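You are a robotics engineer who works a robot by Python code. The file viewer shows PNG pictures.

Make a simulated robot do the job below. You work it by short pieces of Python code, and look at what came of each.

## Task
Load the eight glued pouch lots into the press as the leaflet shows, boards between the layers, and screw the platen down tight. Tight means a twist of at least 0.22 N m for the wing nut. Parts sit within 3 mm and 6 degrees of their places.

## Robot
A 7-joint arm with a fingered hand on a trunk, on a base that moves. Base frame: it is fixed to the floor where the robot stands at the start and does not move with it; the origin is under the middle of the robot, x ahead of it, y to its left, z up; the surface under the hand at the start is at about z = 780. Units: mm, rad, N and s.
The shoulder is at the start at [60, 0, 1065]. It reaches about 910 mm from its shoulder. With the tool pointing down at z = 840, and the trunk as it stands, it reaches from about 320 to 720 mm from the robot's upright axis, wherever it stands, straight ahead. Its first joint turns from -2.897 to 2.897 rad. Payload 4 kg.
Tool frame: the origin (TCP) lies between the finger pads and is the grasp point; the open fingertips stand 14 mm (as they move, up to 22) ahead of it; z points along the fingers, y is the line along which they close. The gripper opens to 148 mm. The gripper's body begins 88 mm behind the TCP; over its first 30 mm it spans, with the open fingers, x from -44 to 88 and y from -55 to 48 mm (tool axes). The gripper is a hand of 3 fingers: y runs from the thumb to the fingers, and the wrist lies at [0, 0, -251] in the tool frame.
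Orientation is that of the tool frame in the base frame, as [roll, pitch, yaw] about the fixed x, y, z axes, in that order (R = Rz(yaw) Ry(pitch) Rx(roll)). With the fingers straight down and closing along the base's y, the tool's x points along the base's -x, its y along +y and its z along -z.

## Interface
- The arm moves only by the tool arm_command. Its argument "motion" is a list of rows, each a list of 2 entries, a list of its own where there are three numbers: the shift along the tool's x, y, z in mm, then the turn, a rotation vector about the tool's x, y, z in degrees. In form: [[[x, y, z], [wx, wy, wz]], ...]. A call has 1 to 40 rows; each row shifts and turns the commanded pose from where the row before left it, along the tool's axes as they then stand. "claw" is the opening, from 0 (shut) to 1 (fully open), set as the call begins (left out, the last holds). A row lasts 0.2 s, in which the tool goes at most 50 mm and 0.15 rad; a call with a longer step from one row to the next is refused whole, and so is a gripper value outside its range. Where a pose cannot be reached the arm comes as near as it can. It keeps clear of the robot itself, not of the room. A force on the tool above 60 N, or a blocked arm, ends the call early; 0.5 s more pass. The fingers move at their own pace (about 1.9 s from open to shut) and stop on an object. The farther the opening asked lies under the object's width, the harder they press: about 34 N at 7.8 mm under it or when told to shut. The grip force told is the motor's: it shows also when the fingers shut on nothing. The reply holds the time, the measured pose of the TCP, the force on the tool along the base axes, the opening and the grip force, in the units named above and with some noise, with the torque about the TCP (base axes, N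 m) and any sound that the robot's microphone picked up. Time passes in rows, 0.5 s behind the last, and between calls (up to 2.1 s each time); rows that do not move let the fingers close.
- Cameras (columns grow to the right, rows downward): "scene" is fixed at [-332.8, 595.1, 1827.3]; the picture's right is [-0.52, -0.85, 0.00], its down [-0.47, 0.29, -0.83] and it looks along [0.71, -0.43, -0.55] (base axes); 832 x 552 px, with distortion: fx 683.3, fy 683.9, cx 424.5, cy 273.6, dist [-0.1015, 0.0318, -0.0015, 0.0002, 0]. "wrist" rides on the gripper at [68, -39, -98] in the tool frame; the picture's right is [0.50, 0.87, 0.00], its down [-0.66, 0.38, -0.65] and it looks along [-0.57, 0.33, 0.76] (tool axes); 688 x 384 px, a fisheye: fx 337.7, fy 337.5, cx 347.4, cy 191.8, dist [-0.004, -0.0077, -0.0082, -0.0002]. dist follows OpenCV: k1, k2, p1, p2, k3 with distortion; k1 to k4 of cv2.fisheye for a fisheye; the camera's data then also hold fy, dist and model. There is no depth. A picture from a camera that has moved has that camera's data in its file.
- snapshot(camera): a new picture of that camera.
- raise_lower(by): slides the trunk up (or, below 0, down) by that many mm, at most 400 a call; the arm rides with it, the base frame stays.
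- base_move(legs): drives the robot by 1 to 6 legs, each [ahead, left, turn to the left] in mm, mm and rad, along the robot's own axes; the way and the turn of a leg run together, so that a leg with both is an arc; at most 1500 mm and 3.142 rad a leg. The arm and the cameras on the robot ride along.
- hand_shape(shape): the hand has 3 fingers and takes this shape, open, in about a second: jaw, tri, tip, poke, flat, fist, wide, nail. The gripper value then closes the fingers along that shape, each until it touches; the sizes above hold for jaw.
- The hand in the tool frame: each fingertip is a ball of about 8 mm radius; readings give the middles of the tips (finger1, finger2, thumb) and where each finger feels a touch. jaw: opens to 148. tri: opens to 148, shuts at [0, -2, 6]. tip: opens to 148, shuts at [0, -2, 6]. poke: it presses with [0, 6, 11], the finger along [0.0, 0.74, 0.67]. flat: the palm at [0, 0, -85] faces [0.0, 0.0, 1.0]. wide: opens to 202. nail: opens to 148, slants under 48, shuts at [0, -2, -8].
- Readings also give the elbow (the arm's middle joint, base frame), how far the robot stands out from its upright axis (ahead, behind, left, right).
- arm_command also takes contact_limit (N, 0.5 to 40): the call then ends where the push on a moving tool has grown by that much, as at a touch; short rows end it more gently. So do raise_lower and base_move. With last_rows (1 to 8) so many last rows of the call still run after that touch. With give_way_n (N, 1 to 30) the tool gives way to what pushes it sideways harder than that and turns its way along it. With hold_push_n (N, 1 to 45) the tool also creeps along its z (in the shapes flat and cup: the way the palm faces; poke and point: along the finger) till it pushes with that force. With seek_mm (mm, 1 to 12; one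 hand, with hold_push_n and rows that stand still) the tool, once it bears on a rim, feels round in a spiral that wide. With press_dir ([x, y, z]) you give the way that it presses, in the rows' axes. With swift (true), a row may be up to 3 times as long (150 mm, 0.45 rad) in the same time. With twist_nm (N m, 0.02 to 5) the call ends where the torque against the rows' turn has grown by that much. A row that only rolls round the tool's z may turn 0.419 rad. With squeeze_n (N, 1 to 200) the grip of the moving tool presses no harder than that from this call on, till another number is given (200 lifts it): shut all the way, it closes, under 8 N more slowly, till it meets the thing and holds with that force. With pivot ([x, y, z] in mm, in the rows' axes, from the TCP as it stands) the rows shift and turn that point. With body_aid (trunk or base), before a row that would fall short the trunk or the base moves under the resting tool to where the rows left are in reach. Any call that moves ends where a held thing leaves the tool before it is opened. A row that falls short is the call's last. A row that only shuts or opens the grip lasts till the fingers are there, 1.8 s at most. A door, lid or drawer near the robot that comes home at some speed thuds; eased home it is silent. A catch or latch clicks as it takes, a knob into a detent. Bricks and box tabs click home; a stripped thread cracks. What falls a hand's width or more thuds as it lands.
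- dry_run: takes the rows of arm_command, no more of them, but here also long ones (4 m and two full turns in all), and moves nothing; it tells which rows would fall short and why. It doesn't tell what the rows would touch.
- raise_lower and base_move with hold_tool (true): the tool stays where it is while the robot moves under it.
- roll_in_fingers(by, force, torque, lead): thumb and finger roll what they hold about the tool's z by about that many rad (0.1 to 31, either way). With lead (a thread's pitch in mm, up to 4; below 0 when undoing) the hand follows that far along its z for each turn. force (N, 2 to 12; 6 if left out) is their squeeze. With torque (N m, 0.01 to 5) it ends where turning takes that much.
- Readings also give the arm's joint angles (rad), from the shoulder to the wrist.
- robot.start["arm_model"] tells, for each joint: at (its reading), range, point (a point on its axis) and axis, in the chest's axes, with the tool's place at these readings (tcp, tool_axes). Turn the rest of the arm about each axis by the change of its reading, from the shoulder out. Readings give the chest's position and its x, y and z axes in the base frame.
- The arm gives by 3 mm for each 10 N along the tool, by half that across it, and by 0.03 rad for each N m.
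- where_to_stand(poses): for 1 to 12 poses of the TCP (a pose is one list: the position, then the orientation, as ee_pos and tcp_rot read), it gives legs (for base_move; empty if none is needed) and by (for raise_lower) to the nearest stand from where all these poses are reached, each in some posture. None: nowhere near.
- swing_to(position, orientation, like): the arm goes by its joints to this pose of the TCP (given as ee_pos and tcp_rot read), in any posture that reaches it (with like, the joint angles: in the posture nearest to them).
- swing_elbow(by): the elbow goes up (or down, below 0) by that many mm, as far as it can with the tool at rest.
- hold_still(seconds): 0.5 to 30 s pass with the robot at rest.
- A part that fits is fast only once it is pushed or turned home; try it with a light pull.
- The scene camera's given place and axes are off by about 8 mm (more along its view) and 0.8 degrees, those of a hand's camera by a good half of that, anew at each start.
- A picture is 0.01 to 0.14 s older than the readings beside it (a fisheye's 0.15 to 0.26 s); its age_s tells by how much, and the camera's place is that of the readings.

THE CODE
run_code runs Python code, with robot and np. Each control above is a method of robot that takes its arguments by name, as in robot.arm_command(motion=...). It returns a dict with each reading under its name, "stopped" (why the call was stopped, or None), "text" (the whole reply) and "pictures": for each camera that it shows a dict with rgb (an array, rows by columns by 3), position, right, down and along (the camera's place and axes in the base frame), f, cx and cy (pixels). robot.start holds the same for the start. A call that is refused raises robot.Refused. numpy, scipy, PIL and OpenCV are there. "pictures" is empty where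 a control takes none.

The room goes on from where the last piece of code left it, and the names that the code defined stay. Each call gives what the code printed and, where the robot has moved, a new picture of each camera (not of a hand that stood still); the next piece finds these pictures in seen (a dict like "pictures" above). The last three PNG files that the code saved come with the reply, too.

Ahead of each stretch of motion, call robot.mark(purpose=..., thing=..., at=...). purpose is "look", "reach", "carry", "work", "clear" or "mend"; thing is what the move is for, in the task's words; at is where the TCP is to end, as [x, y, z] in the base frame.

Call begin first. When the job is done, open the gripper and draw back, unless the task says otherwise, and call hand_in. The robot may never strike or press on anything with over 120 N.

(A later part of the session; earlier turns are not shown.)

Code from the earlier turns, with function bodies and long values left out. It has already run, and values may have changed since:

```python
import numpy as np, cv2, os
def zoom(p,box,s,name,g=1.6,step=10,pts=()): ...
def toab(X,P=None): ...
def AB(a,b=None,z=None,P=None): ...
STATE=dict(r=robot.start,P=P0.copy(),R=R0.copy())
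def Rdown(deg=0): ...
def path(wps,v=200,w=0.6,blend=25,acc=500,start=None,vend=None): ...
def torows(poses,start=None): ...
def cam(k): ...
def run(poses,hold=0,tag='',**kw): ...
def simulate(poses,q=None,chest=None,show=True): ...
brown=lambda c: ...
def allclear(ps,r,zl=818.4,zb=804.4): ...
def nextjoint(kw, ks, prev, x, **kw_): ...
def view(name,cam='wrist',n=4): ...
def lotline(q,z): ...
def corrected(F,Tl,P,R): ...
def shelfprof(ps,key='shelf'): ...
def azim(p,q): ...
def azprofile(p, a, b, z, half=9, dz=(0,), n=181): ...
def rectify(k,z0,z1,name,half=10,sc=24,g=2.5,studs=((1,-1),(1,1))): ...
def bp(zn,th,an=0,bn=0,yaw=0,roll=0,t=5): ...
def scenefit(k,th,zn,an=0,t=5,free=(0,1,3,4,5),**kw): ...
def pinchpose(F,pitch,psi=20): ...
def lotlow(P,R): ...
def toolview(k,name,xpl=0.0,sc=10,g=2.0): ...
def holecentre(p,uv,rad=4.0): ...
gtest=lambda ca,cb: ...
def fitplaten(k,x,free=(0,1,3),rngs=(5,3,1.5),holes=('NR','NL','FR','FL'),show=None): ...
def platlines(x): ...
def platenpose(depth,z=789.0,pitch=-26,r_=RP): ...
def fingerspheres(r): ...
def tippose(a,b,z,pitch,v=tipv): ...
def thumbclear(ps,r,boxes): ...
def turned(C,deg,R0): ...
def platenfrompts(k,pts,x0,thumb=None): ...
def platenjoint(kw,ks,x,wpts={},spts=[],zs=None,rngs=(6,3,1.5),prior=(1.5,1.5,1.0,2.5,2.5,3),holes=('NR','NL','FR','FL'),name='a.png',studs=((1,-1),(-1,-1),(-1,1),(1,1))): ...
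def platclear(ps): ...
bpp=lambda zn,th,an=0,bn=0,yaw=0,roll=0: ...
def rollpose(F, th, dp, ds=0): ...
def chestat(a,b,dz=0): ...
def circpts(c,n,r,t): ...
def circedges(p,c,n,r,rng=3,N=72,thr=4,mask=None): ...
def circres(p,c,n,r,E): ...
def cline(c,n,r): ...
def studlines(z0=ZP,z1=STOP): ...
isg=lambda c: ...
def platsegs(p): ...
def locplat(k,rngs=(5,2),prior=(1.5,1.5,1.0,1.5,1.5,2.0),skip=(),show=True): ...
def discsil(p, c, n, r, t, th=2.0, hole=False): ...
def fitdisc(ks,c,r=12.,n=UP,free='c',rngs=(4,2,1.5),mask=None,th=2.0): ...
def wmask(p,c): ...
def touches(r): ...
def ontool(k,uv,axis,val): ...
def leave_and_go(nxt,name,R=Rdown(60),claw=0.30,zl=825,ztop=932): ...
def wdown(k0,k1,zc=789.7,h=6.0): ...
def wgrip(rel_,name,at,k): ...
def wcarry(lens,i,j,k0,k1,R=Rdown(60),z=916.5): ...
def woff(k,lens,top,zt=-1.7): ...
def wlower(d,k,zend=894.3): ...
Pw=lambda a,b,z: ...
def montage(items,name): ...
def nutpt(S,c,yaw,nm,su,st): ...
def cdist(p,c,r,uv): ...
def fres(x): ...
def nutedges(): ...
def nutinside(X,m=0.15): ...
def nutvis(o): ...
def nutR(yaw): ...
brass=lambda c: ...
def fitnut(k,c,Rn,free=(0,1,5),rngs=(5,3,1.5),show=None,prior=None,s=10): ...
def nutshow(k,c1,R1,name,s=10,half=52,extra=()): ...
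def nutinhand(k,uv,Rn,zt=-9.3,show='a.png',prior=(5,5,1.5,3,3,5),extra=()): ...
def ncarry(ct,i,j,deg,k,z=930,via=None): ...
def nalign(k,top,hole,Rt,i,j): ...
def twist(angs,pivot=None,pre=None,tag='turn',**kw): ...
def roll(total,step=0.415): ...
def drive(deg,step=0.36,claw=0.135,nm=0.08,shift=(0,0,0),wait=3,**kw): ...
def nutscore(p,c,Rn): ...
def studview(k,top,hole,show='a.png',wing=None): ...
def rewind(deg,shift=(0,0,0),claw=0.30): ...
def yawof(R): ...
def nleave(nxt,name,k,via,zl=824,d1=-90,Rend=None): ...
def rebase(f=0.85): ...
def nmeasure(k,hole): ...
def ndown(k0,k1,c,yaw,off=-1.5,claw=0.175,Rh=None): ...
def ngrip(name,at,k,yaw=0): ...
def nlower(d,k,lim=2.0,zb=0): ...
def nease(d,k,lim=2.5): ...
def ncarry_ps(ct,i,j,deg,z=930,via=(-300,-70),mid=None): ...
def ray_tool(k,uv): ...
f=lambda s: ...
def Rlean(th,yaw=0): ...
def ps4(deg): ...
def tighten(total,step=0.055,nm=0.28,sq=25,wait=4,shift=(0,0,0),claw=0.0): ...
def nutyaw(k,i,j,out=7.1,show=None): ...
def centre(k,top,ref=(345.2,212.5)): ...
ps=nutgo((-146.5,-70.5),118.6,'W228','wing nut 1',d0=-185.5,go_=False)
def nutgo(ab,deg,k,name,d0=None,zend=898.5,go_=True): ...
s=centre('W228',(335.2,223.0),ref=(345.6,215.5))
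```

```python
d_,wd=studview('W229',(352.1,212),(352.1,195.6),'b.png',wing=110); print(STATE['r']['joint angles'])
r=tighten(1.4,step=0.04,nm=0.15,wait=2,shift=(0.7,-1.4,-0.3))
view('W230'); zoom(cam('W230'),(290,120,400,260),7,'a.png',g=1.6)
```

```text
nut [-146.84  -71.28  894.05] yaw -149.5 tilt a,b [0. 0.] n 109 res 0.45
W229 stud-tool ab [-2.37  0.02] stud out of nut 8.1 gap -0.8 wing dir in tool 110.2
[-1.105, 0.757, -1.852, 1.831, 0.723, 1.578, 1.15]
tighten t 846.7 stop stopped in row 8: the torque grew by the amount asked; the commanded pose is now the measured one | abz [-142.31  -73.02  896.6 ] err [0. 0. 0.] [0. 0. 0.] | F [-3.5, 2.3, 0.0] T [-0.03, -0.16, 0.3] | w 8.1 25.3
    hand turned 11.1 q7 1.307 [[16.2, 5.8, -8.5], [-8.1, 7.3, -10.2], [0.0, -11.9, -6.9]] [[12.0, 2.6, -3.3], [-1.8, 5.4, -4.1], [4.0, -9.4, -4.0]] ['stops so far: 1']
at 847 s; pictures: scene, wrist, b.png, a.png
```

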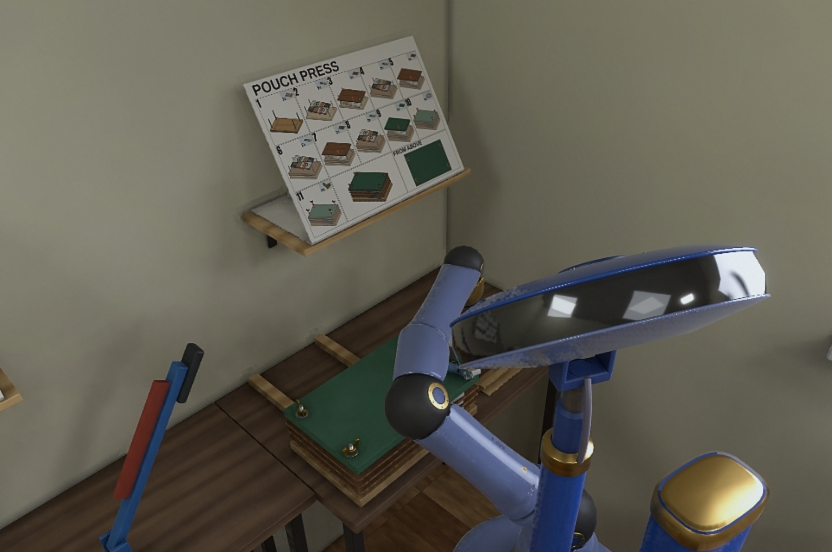

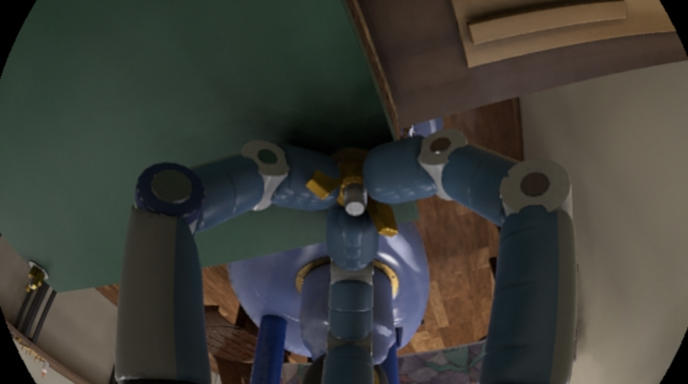

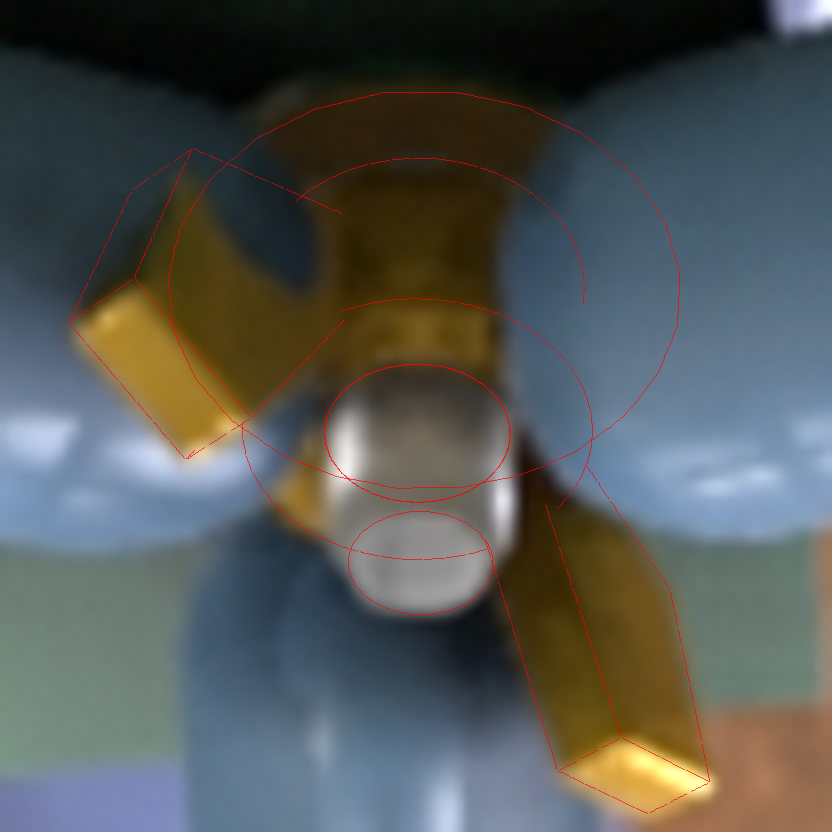

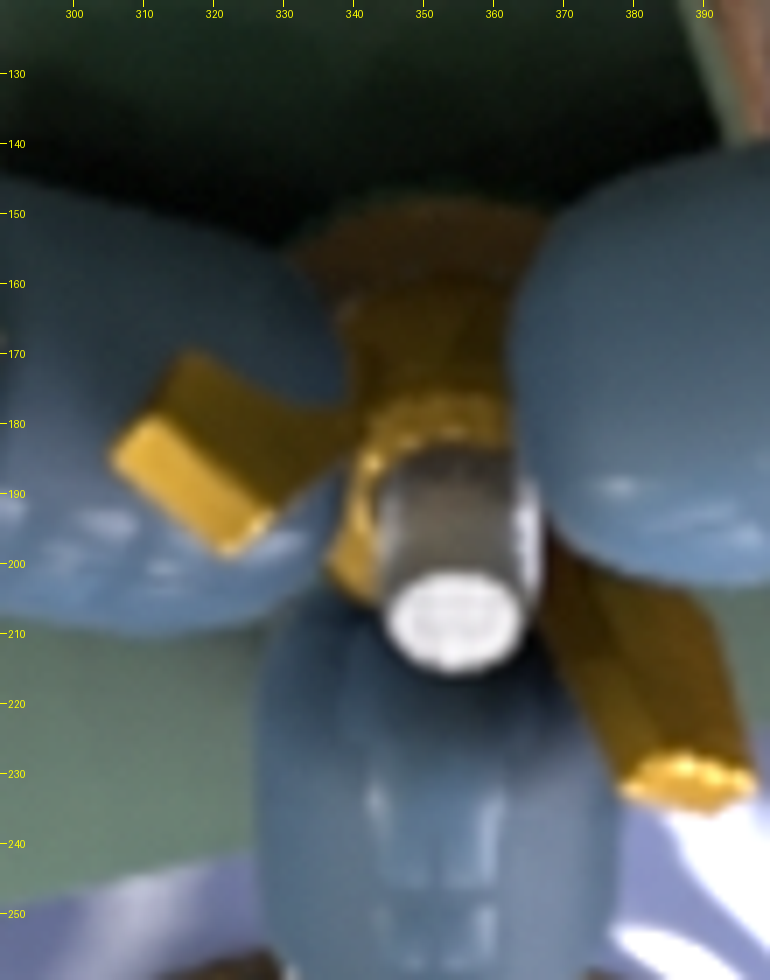

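```python
d_,wd=studview('W230',(354.4,208.4),(354.4,191.8),'a.png',wing=99); print(yawof(STATE['R']))
ps=nutgo((-145.0,70.0),0,'W231','wing nut 4',d0=-140,zend=899.5,go_=False); print(shelfprof(ps))
print(robot.dry_run(motion=torows(ps[:40]))['text'][:200])
```

```text
nut [-146.35  -71.3   892.68] yaw -150.0 tilt a,b [0. 0.] n 116 res 0.43
W230 stud-tool ab [-3.43  0.56] stud out of nut 8.15 gap -0.85 wing dir in tool 99.5
-140.50833575778597
from -140.5 rows 20
ik err 0.2 limit gap 0.35 {'shelf': (13, 22, 24), 'studs': (50, 2, 28)} q [-0.61  0.61 -1.03  1.28  0.52  1.52 -0.62] elbow [  30. -204. 1135.]
[158. 158. 158. 157. 156. 156. 152. 144. 135. 126. 117. 108.  99.  91.  82.  73.  64.  55.  46.  37.  29.  20.  13.  14.  16.]
every row is in reach
fingertips at the last pose, as now bent (base frame): [[658.0, 57.0, 906.0], [665.0, 34.0, 908.0], [645.0, 36.0, 905.0]]
at 847 s; pictures: scene, wrist, a.png
```

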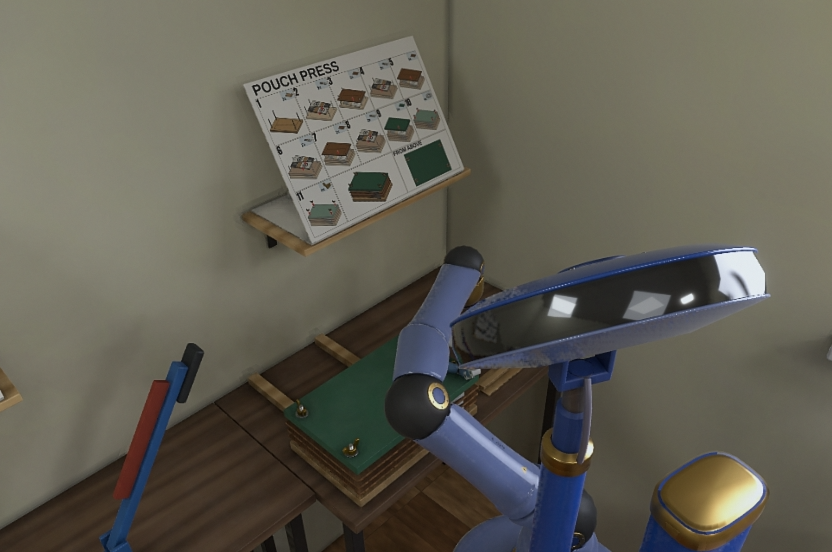

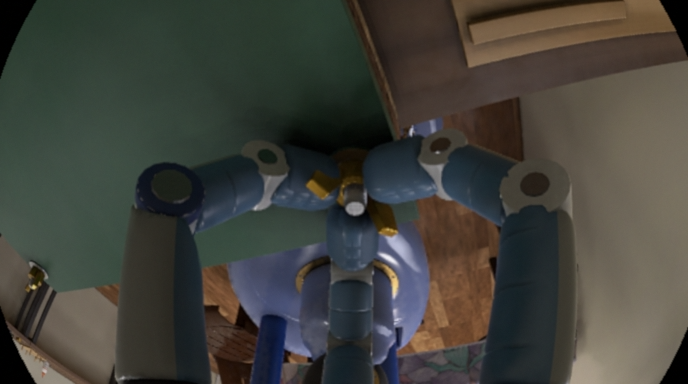

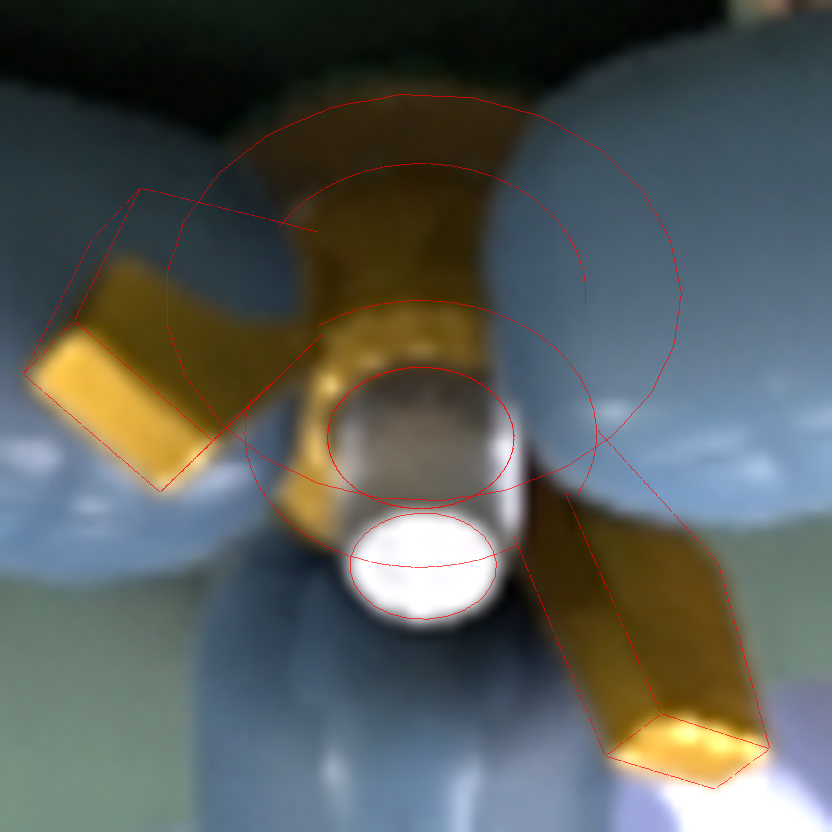

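```python
r=nutgo((-145.0,68.5),0,'W231','wing nut 4',d0=-140,zend=899.0)
```

```text
from -140.5 rows 20
ik err 0.2 limit gap 0.35 {'shelf': (14, 22, 24), 'studs': (50, 2, 28)} q [-0.61  0.61 -1.04  1.29  0.51  1.52 -0.63] elbow [  31. -205. 1135.]
open t 849.6 stop None | abz [-142.86  -72.14  914.4 ] err [ 1.  -0.3 -0.2] [-0.05  0.03 -0.46] | F [-0.2, 0.3, -1.0] T [-0.02, 0.02, -0.03] | w 46.6 0.0
    tips [[25.7, 15.6, -8.3], [-26.3, 15.0, -8.0], [-0.2, -31.1, -7.6]] ['stops so far: 1']
to wing nut 4 t 854.1 stop None | abz [-146.25   69.68  898.1 ] err [ 1.47 -0.89 -0.9 ] [ 0.1   0.3  -0.31] | F [0.0, -0.2, -0.1] T [0.02, 0.0, -0.02] | w 46.6 0.0
    tips [[25.7, 15.6, -8.3], [-26.3, 15.0, -8.0], [-0.2, -31.1, -7.6]] ['mean force: [0.03, -0.28, 0.19]', 'stops so far: 1']
[-0.602, 0.614, -1.03, 1.278, 0.518, 1.529, -0.621] [None, None, None]
at 854 s; pictures: scene, wrist, a.png
```

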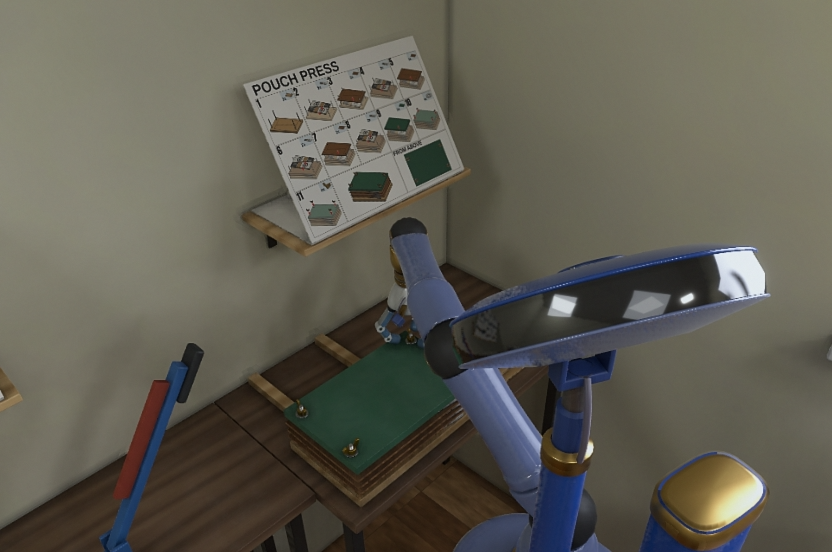

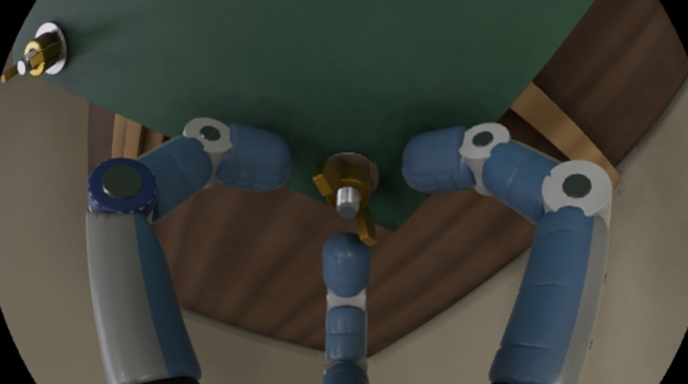

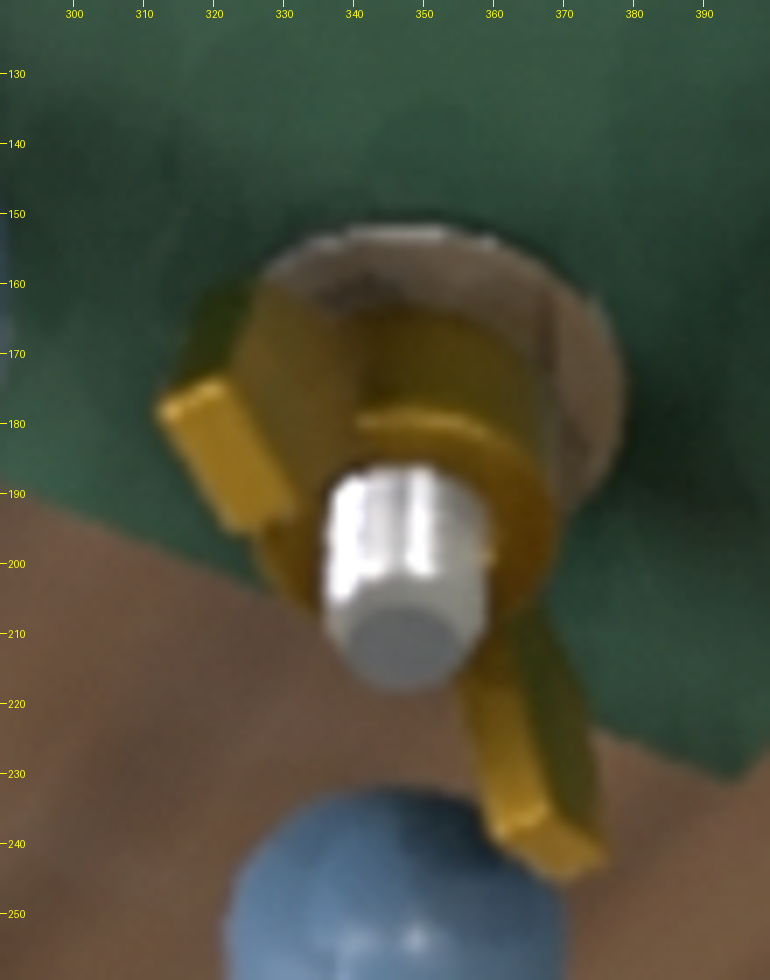

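```python
d_,wd=studview('W231',(347,212.2),(347.6,194.8),'b.png',wing=120); s=centre('W231',(347,212.2),ref=(345.6,211.5)); print(s)
robot.mark(purpose='work',thing='wing nut 4',at=[float(v) for v in AB(-146,70,895)])
r=tighten(2.5,step=0.07,nm=0.30,shift=(s[0],s[1],-2.8))
view('W232'); zoom(cam('W232'),(290,120,400,260),7,'a.png',g=1.6)
```

```text
nut [-147.28   70.96  892.28] yaw -29.6 tilt a,b [0. 0.] n 141 res 0.29
W231 stud-tool ab [-1.22  1.3 ] stud out of nut 8.1 gap -0.8 wing dir in tool 119.5
[-0.05  0.57]
tighten t 857.9 stop stopped in row 9: the torque grew by the amount asked; the commanded pose is now the measured one | abz [-149.19   67.93  896.5 ] err [0. 0. 0.] [0. 0. 0.] | F [-2.5, -5.3, 0.1] T [0.17, -0.05, 0.24] | w 9.5 24.6
    hand turned 15.1 q7 -0.384 [[16.8, 4.0, -8.3], [-8.4, 7.1, -10.9], [0.4, -11.9, -7.4]] [[11.1, 2.4, -3.8], [-2.6, 4.8, -4.3], [3.8, -9.6, -5.3]] ['stops so far: 1']
at 858 s; pictures: scene, wrist, b.png, a.png
```

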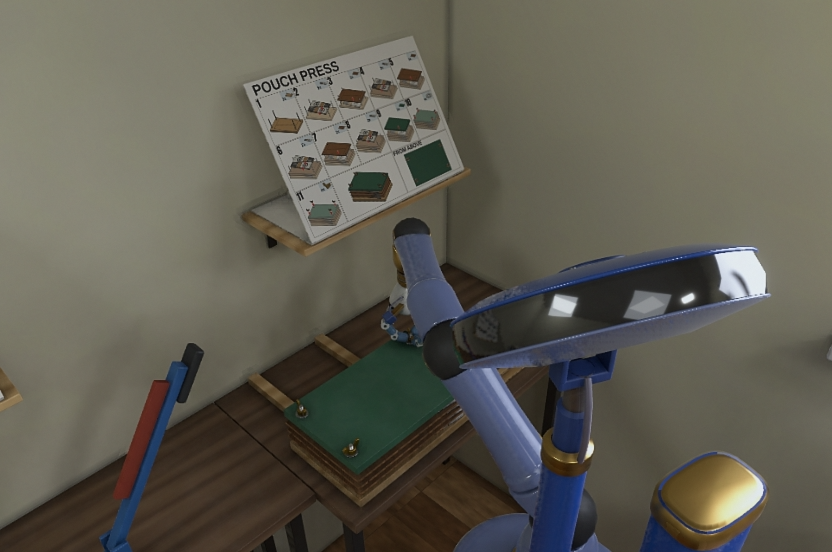

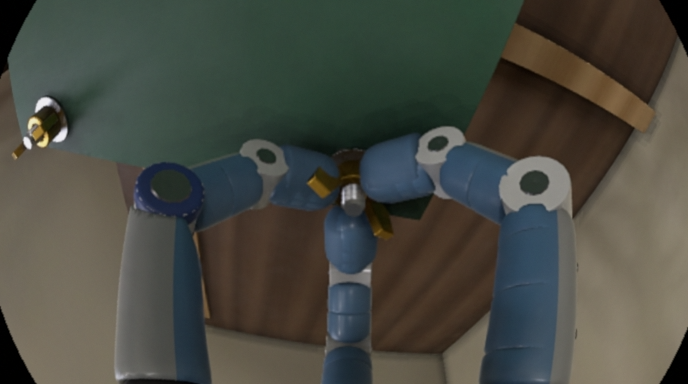

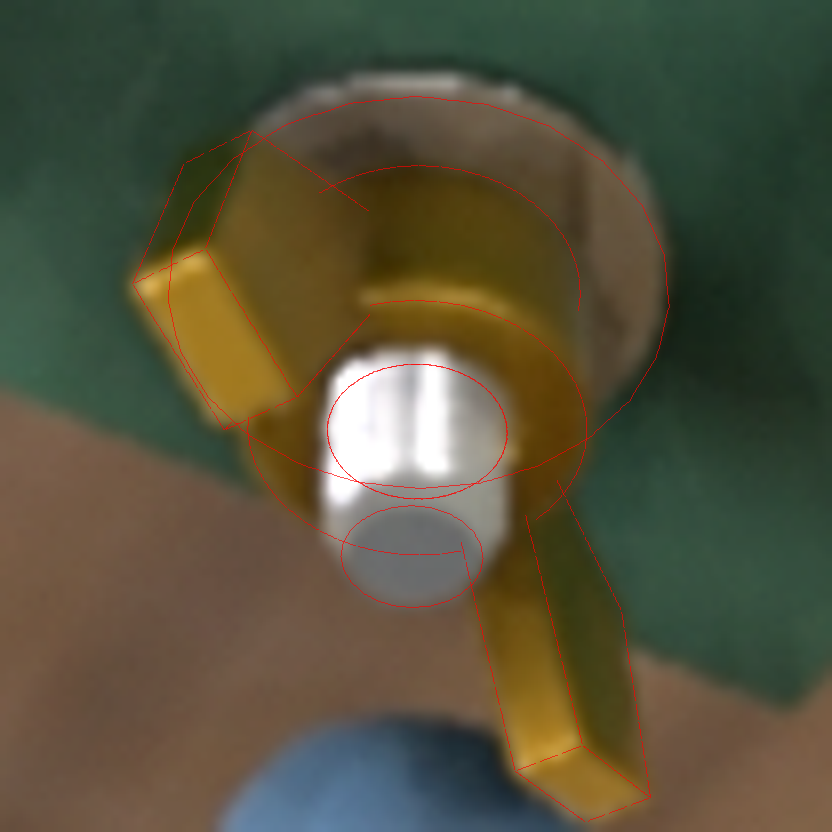

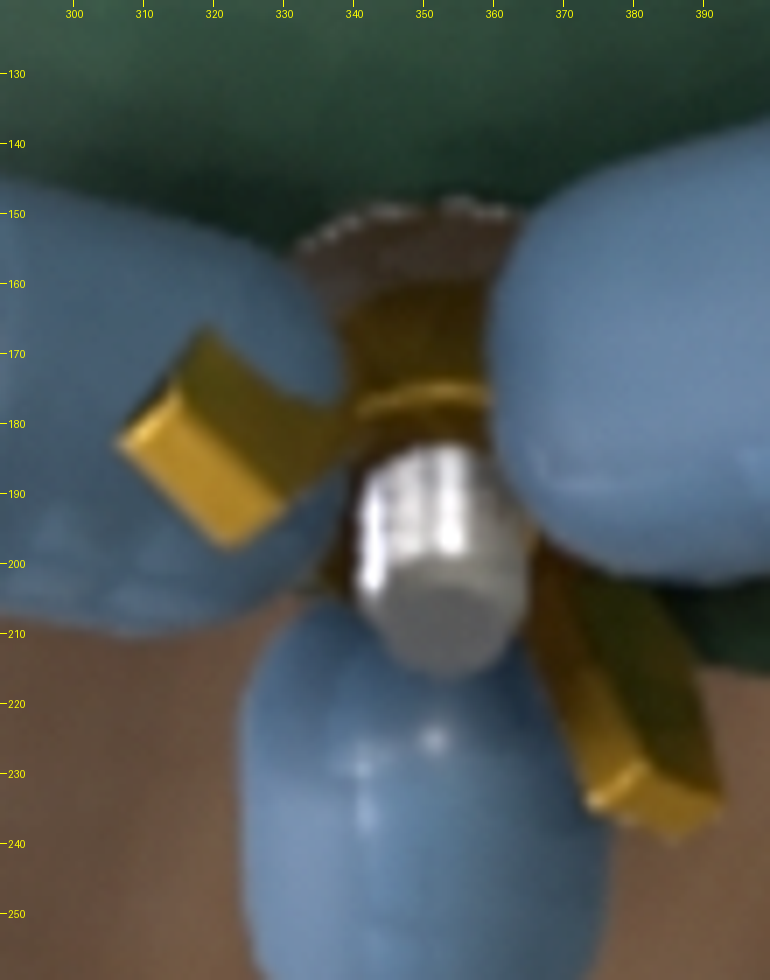

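```python
d_,wd=studview('W232',(352.8,209.4),(352.8,192),'b.png',wing=104); print(yawof(STATE['R']))
```

```text
nut [-147.05   71.25  892.47] yaw -30.3 tilt a,b [0. 0.] n 92 res 0.35
W232 stud-tool ab [1.51 2.04] stud out of nut 8.3 gap -1.0 wing dir in tool 104.8
-15.373507230175516
at 858 s; pictures: b.png
```

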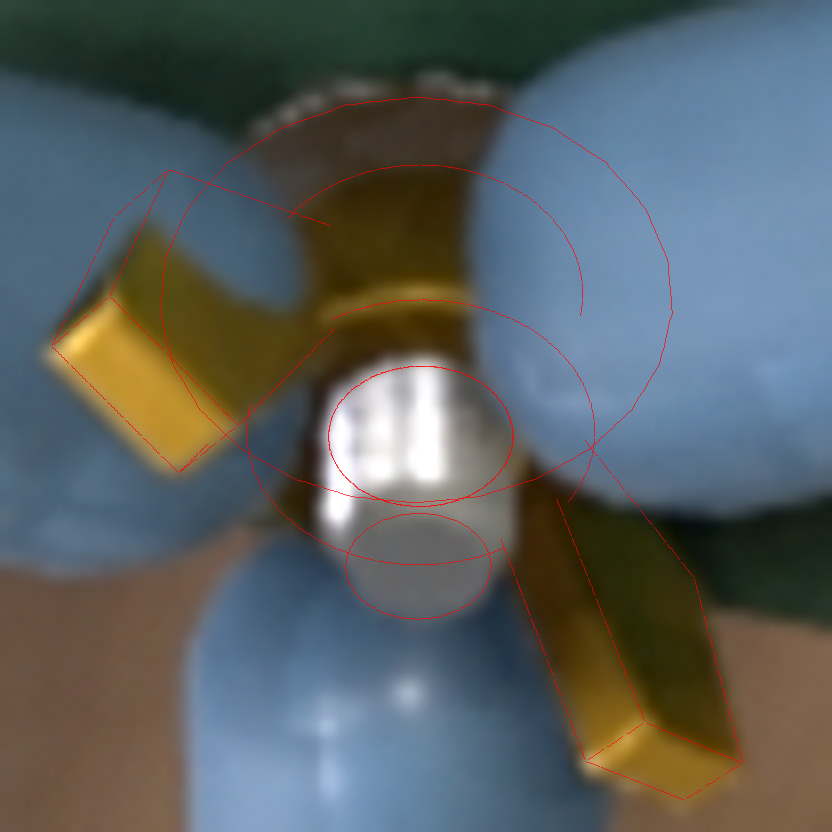

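```python
r=nutgo((147.0,-72.5),122.4,'W233','wing nut 3',d0=-15,zend=899.0)
```

```text
from -15.4 rows 19
ik err 0.1 limit gap 0.41 {'shelf': (14, 5, 24), 'studs': (50, 2, 28)} q [-1.33  0.06 -0.65  1.8   0.04  1.29 -1.73] elbow [  20. -367. 1204.]
open t 860.8 stop None | abz [-149.53   68.05  913.3 ] err [ 0.2 -0.3 -1.2] [-0.51  0.17 -0.69] | F [0.2, -0.7, 0.2] T [-0.01, 0.05, 0.02] | w 46.7 0.1
    tips [[25.9, 14.8, -7.7], [-25.3, 15.0, -8.3], [-0.5, -29.8, -8.3]] ['stops so far: 1']
to wing nut 3 t 865.1 stop None | abz [148.23 -68.7  895.  ] err [ 3.34  2.2  -4.  ] [-0.51 -0.05 -0.83] | F [-0.3, 0.0, -1.0] T [0.02, -0.02, -0.02] | w 46.7 0.0
    tips [[25.9, 14.8, -7.7], [-25.3, 15.0, -8.3], [-0.5, -29.8, -8.3]] ['mean force: [-0.24, 0.12, 0.04]', 'stops so far: 1']
[-1.232, 0.077, -0.56, 1.789, 0.035, 1.293, -1.719] [None, None, None]
at 865 s; pictures: scene, wrist, a.png
```

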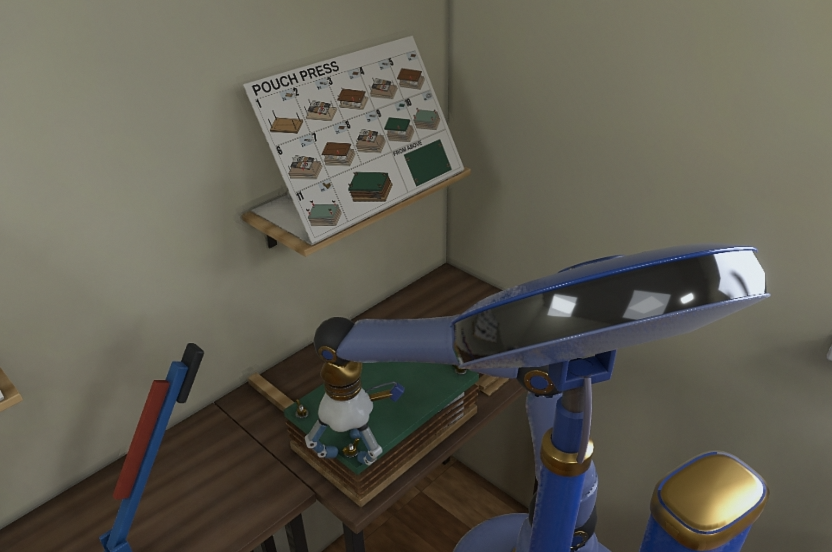

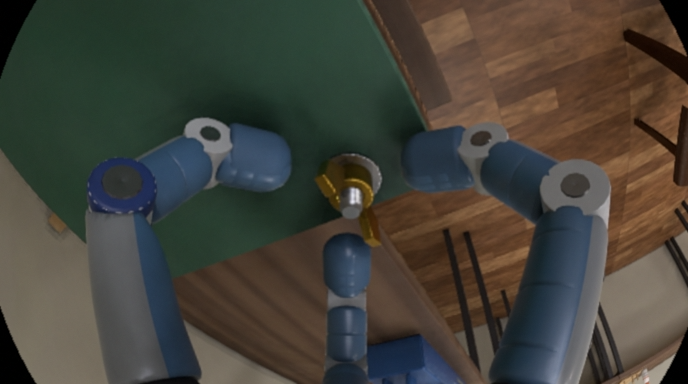

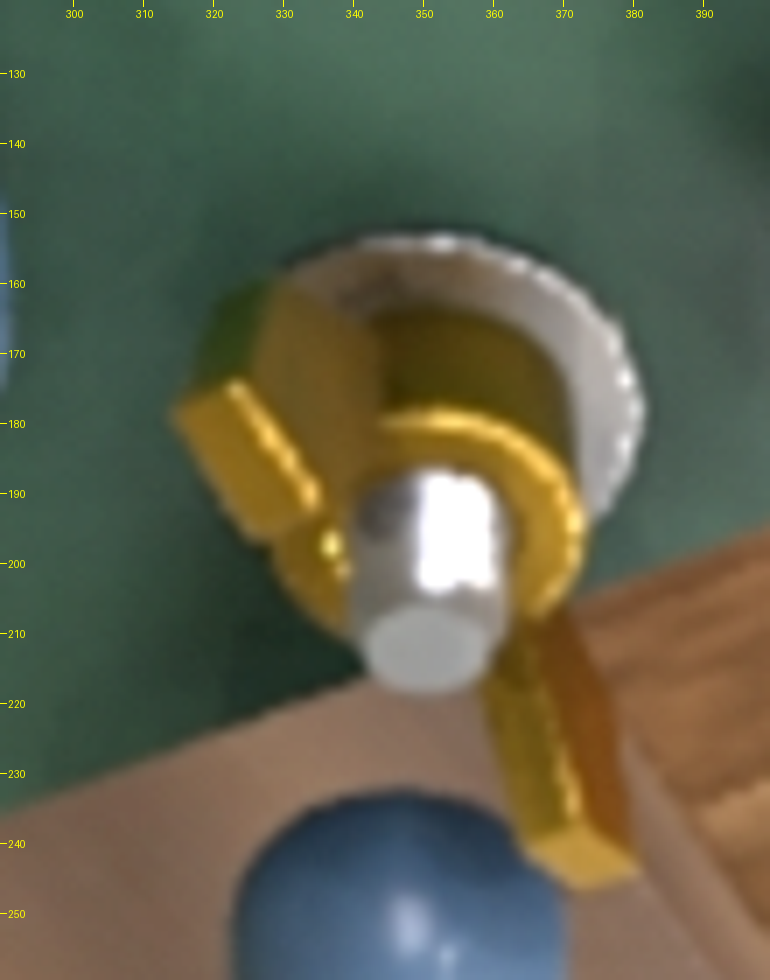

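```python
d_,wd=studview('W233',(350.3,212.3),(350.8,195.5),'b.png',wing=120); s=centre('W233',(350.3,212.3),ref=(345.6,214.5)); print(s)
robot.mark(purpose='work',thing='wing nut 3',at=[float(v) for v in AB(147,-71,895)])
r=tighten(2.5,step=0.07,nm=0.31,shift=(s[0],s[1],-0.5))
view('W234'); zoom(cam('W234'),(290,120,400,260),7,'a.png',g=1.6)
```

```text
nut [149.2  -70.09 893.77] yaw 92.4 tilt a,b [0. 0.] n 155 res 0.37
W233 stud-tool ab [ 0.45 -1.66] stud out of nut 7.55 gap -0.25 wing dir in tool 119.1
[-0.17 -1.91]
tighten t 870.2 stop stopped in row 10: the torque grew by the amount asked; the commanded pose is now the measured one | abz [148.93 -65.6  897.6 ] err [0. 0. 0.] [0. 0. 0.] | F [5.4, 1.3, -0.1] T [-0.05, 0.01, 0.18] | w 9.4 24.8
    hand turned 21.3 q7 -1.349 [[16.6, 4.8, -8.1], [-5.4, 5.5, -8.8], [-0.6, -12.0, -8.0]] [[11.9, 2.6, -4.0], [-1.0, 4.4, -2.4], [3.8, -8.3, -2.2]] ['stops so far: 1']
at 870 s; pictures: scene, wrist, b.png, a.png
```

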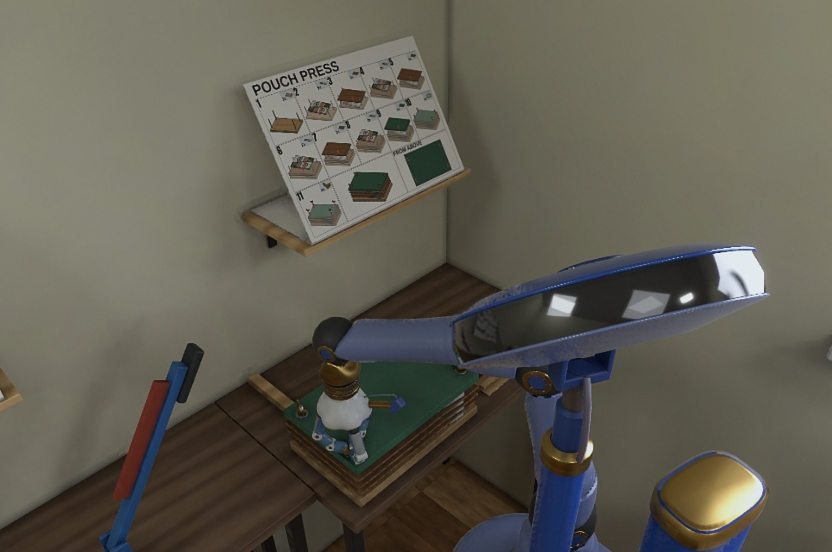

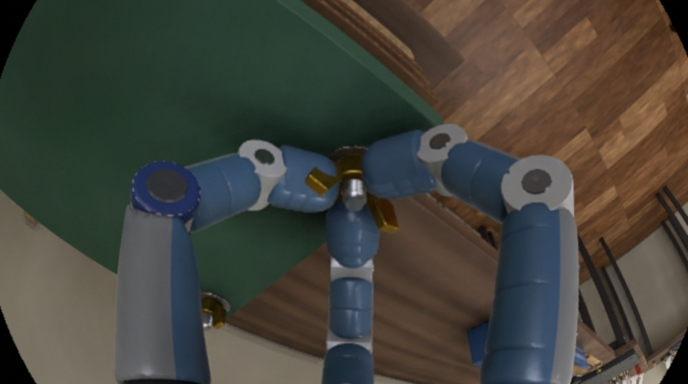

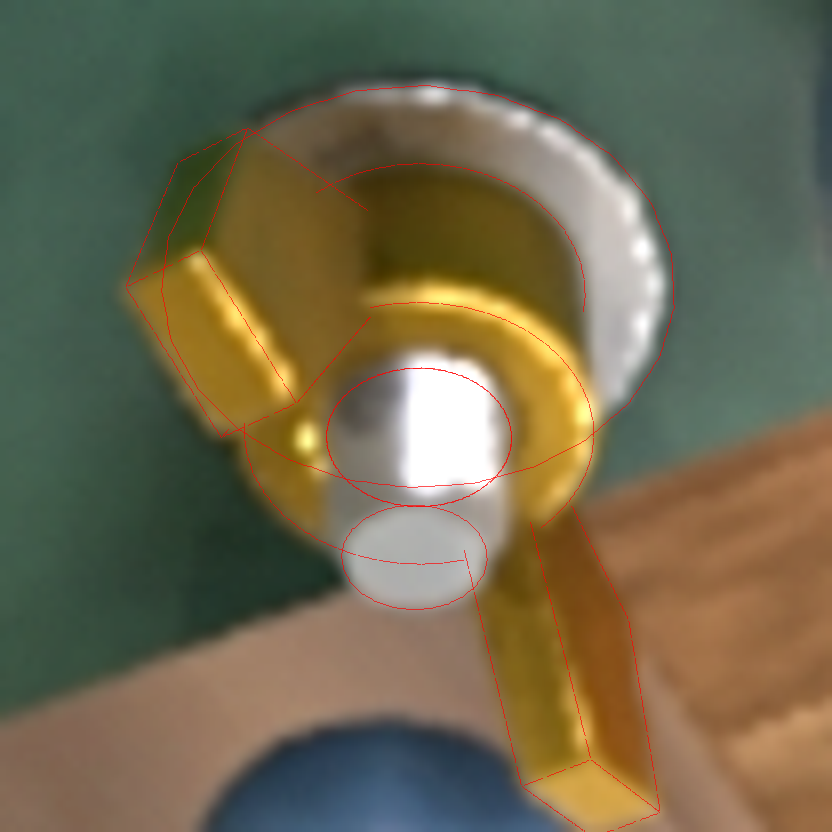

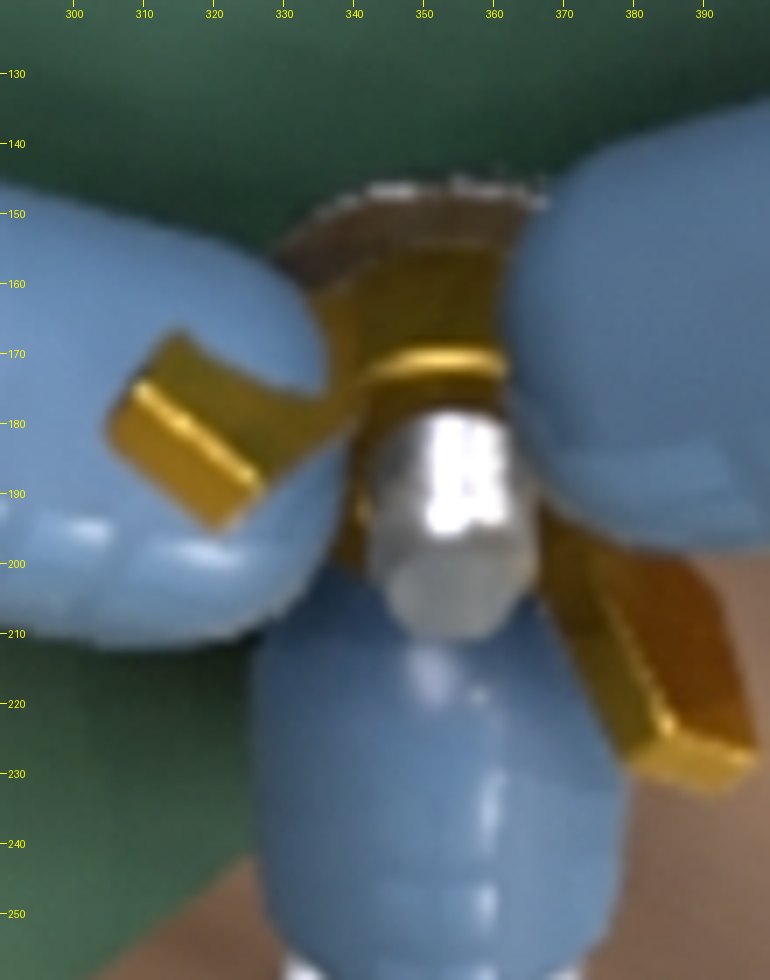

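```python
d_,wd=studview('W234',(354,204.6),(354,187.5),'b.png',wing=98)
P0=STATE['P'].copy(); a0=toab(P0); R0=STATE['R']; print(yawof(R0))
ps0=[(P0,R0)]*3+[(P0+[0,0,h],R0) for h in(6,18)]
ps=path([(AB(a0[0],a0[1],945),R0),(AB(195,-115,1030),Rdown(75))],v=170,w=0.6,blend=15,acc=330,start=ps0[-1])
simulate(ps0+ps); print(robot.dry_run(motion=torows(ps0+ps))['text'][:120])
```

```text
nut [148.87 -69.62 892.53] yaw 91.7 tilt a,b [0. 0.] n 106 res 0.46
W234 stud-tool ab [ 0.78 -3.73] stud out of nut 8.35 gap -1.05 wing dir in tool 98.6
100.25615652712273
ik err 0.1 limit gap 0.31 {'studs': (51, 2, 28)} q [-1.34  0.03 -0.49  1.42  0.01  1.69 -0.71] elbow [  17. -377. 1205.]
every row is in reach
fingertips at the last pose, as now bent (base frame): [[368.0, 323.0, 1038.0], [391.0, 324.0, 103
at 870 s; pictures: scene, wrist, b.png
```

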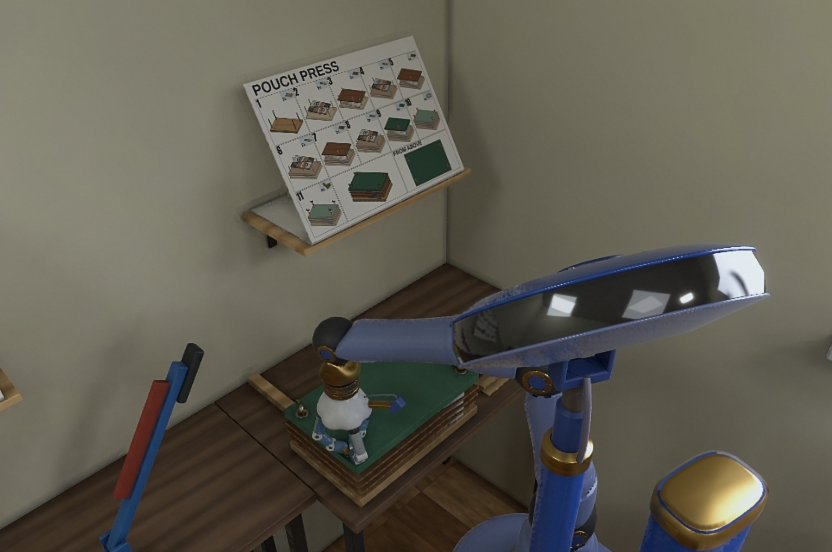

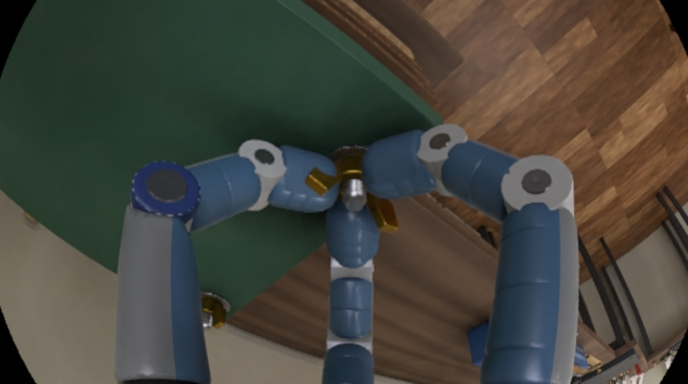

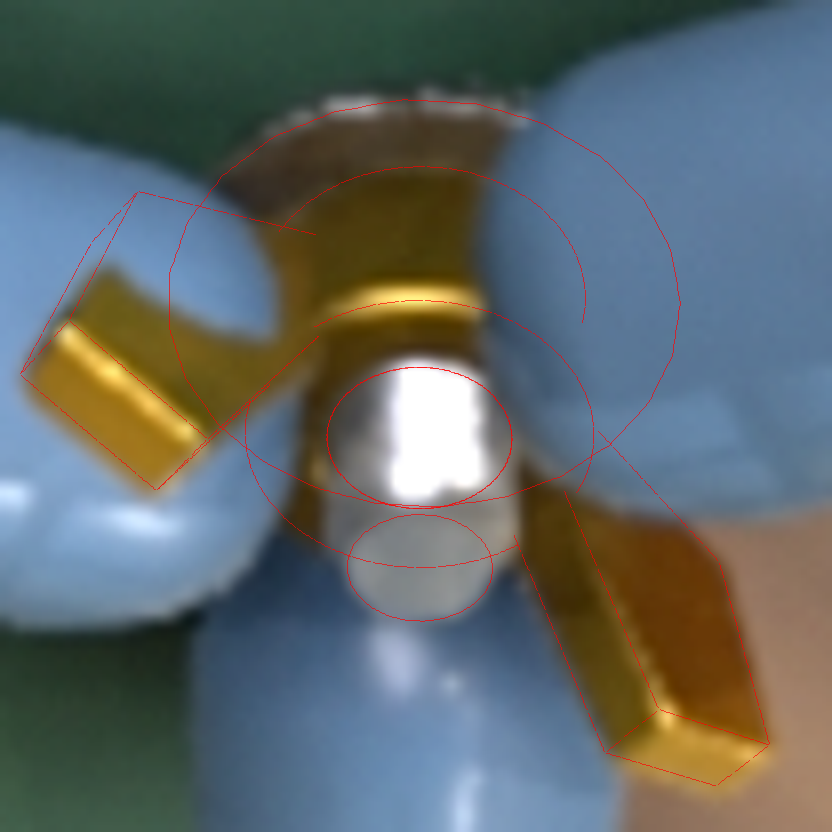

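```python
ps=path([(AB(a0[0],a0[1],945),R0),(AB(170,-125,1030),Rdown(30))],v=170,w=0.7,blend=15,acc=330,start=ps0[-1])
q=simulate(ps0+ps); t=robot.dry_run(motion=torows(ps0+ps))['text']; print(t[:40]); assert t.startswith('every row')
robot.mark(purpose='clear',thing='wing nut 3 and the press',at=[float(v) for v in AB(170,-125,1030)])
r=run(ps0,claw=0.30,tag='open')
r=run(ps,hold=1,claw=0.6,tag='back')
view('W235'); view('S235','scene')
zoom(cam('S235'),(250,310,530,530),4,'a.png',g=1.6)
zoom(cam('W235'),(130,0,560,300),2.5,'b.png',g=1.6)
```

```text
ik err 0.1 limit gap 0.32 {'studs': (51, 2, 28)} q [-1.33 -0.04 -0.48  1.5  -0.02  1.69  0.07] elbow [  -6. -389. 1207.]
every row is in reach
fingertips at the 
open t 873.1 stop None | abz [147.62 -66.48 914.7 ] err [-0.5 -1.5 -0.9] [ 0.08 -0.03 -0.52] | F [0.2, 0.0, -0.4] T [0.04, 0.0, -0.01] | w 46.7 0.0
    tips [[25.7, 15.3, -8.0], [-25.5, 14.9, -7.7], [-0.4, -29.8, -8.6]] ['stops so far: 1']
back t 875.8 stop None | abz [ 169.34 -125.95 1030.  ] err [-0.74 -0.89  0.  ] [ 0.19 -0.19 -0.28] | F [-0.4, 0.4, -0.3] T [0.0, 0.0, 0.02] | w 88.1 0.1
    tips [[45.1, 25.4, 6.1], [-44.7, 25.5, 6.5], [0.5, -52.3, 6.6]] ['stops so far: 1']
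at 876 s; pictures: scene, wrist, a.png, b.png
```

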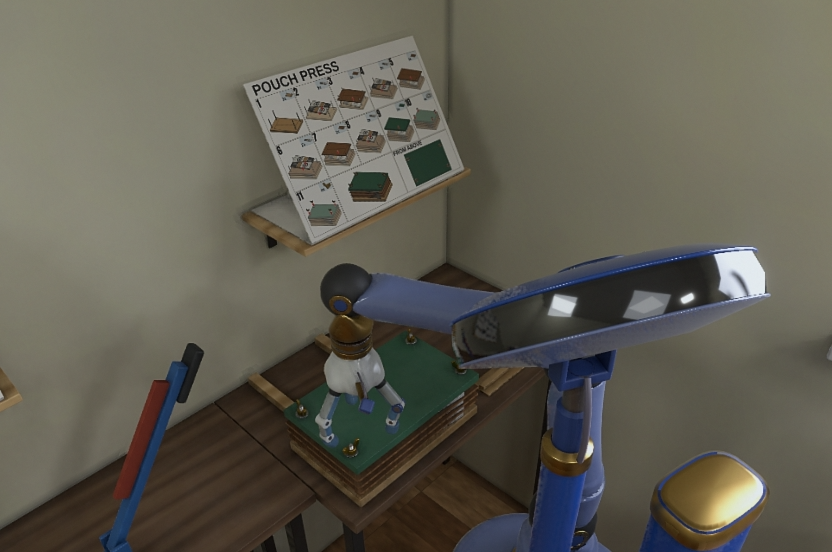

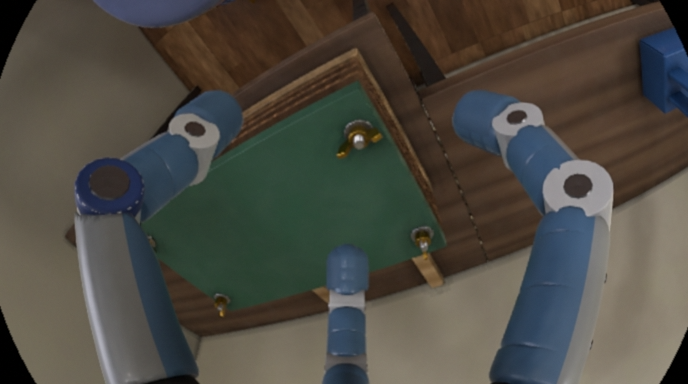

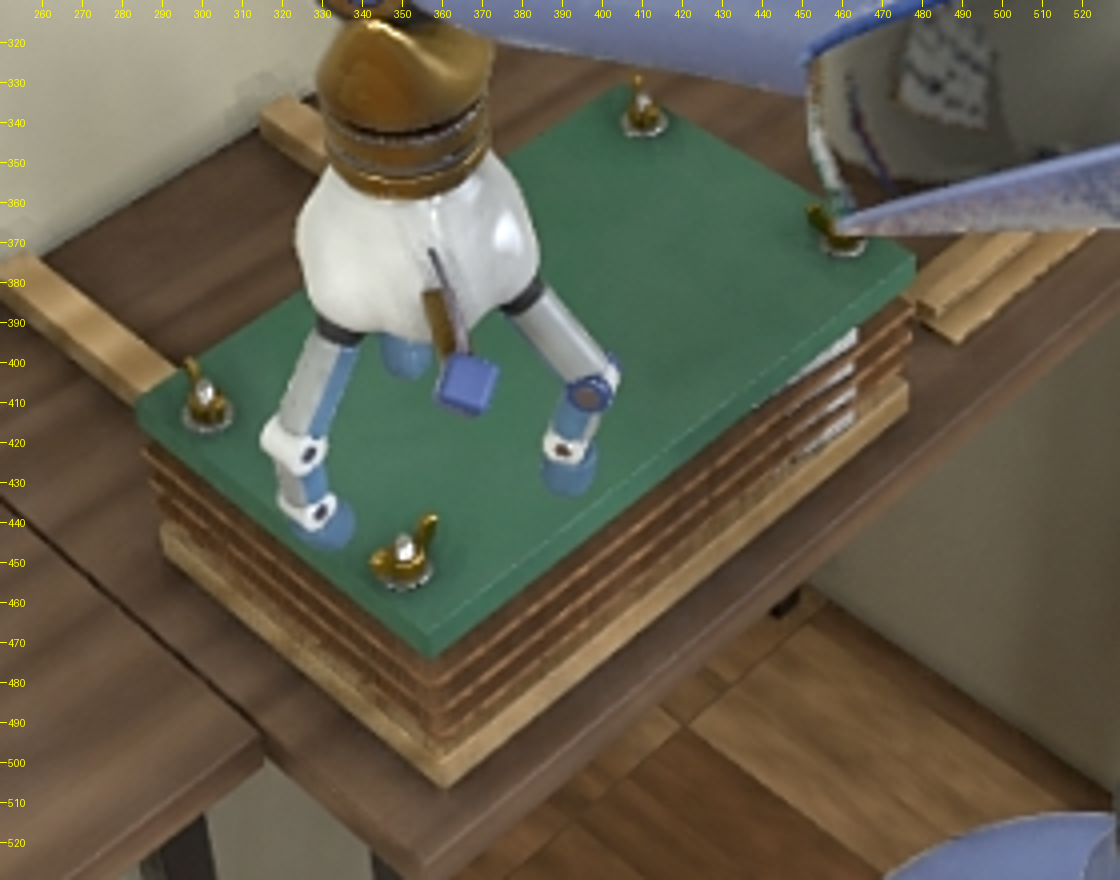

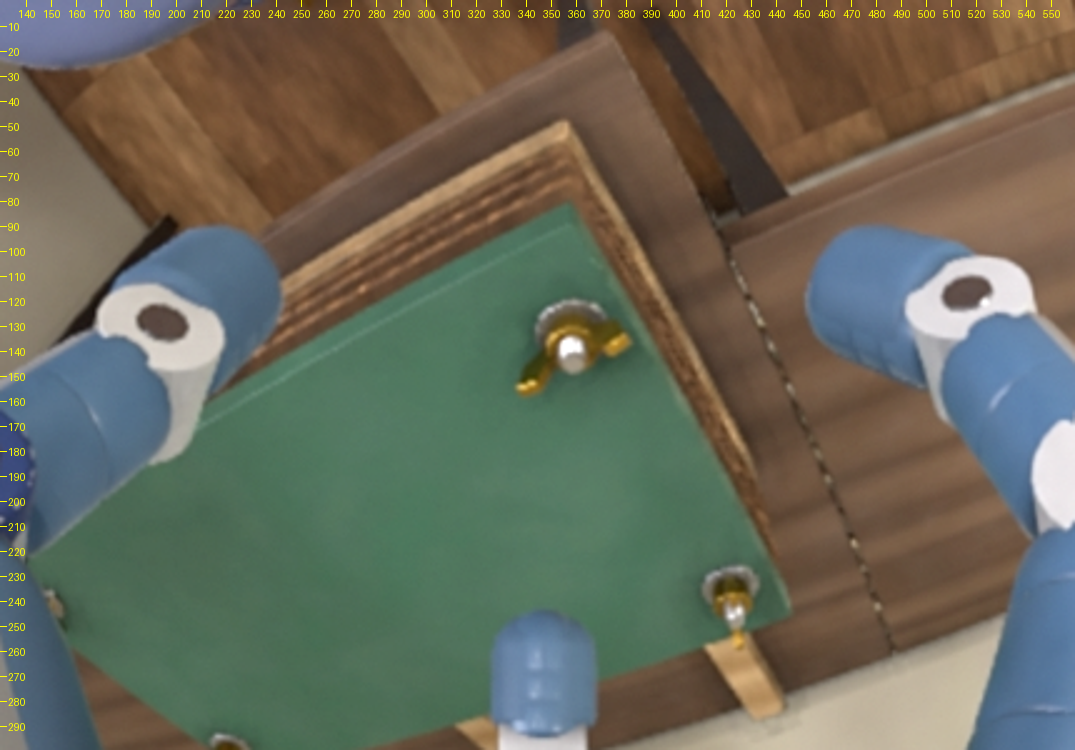

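Request:
hand_in()

```text
Handed in.
```

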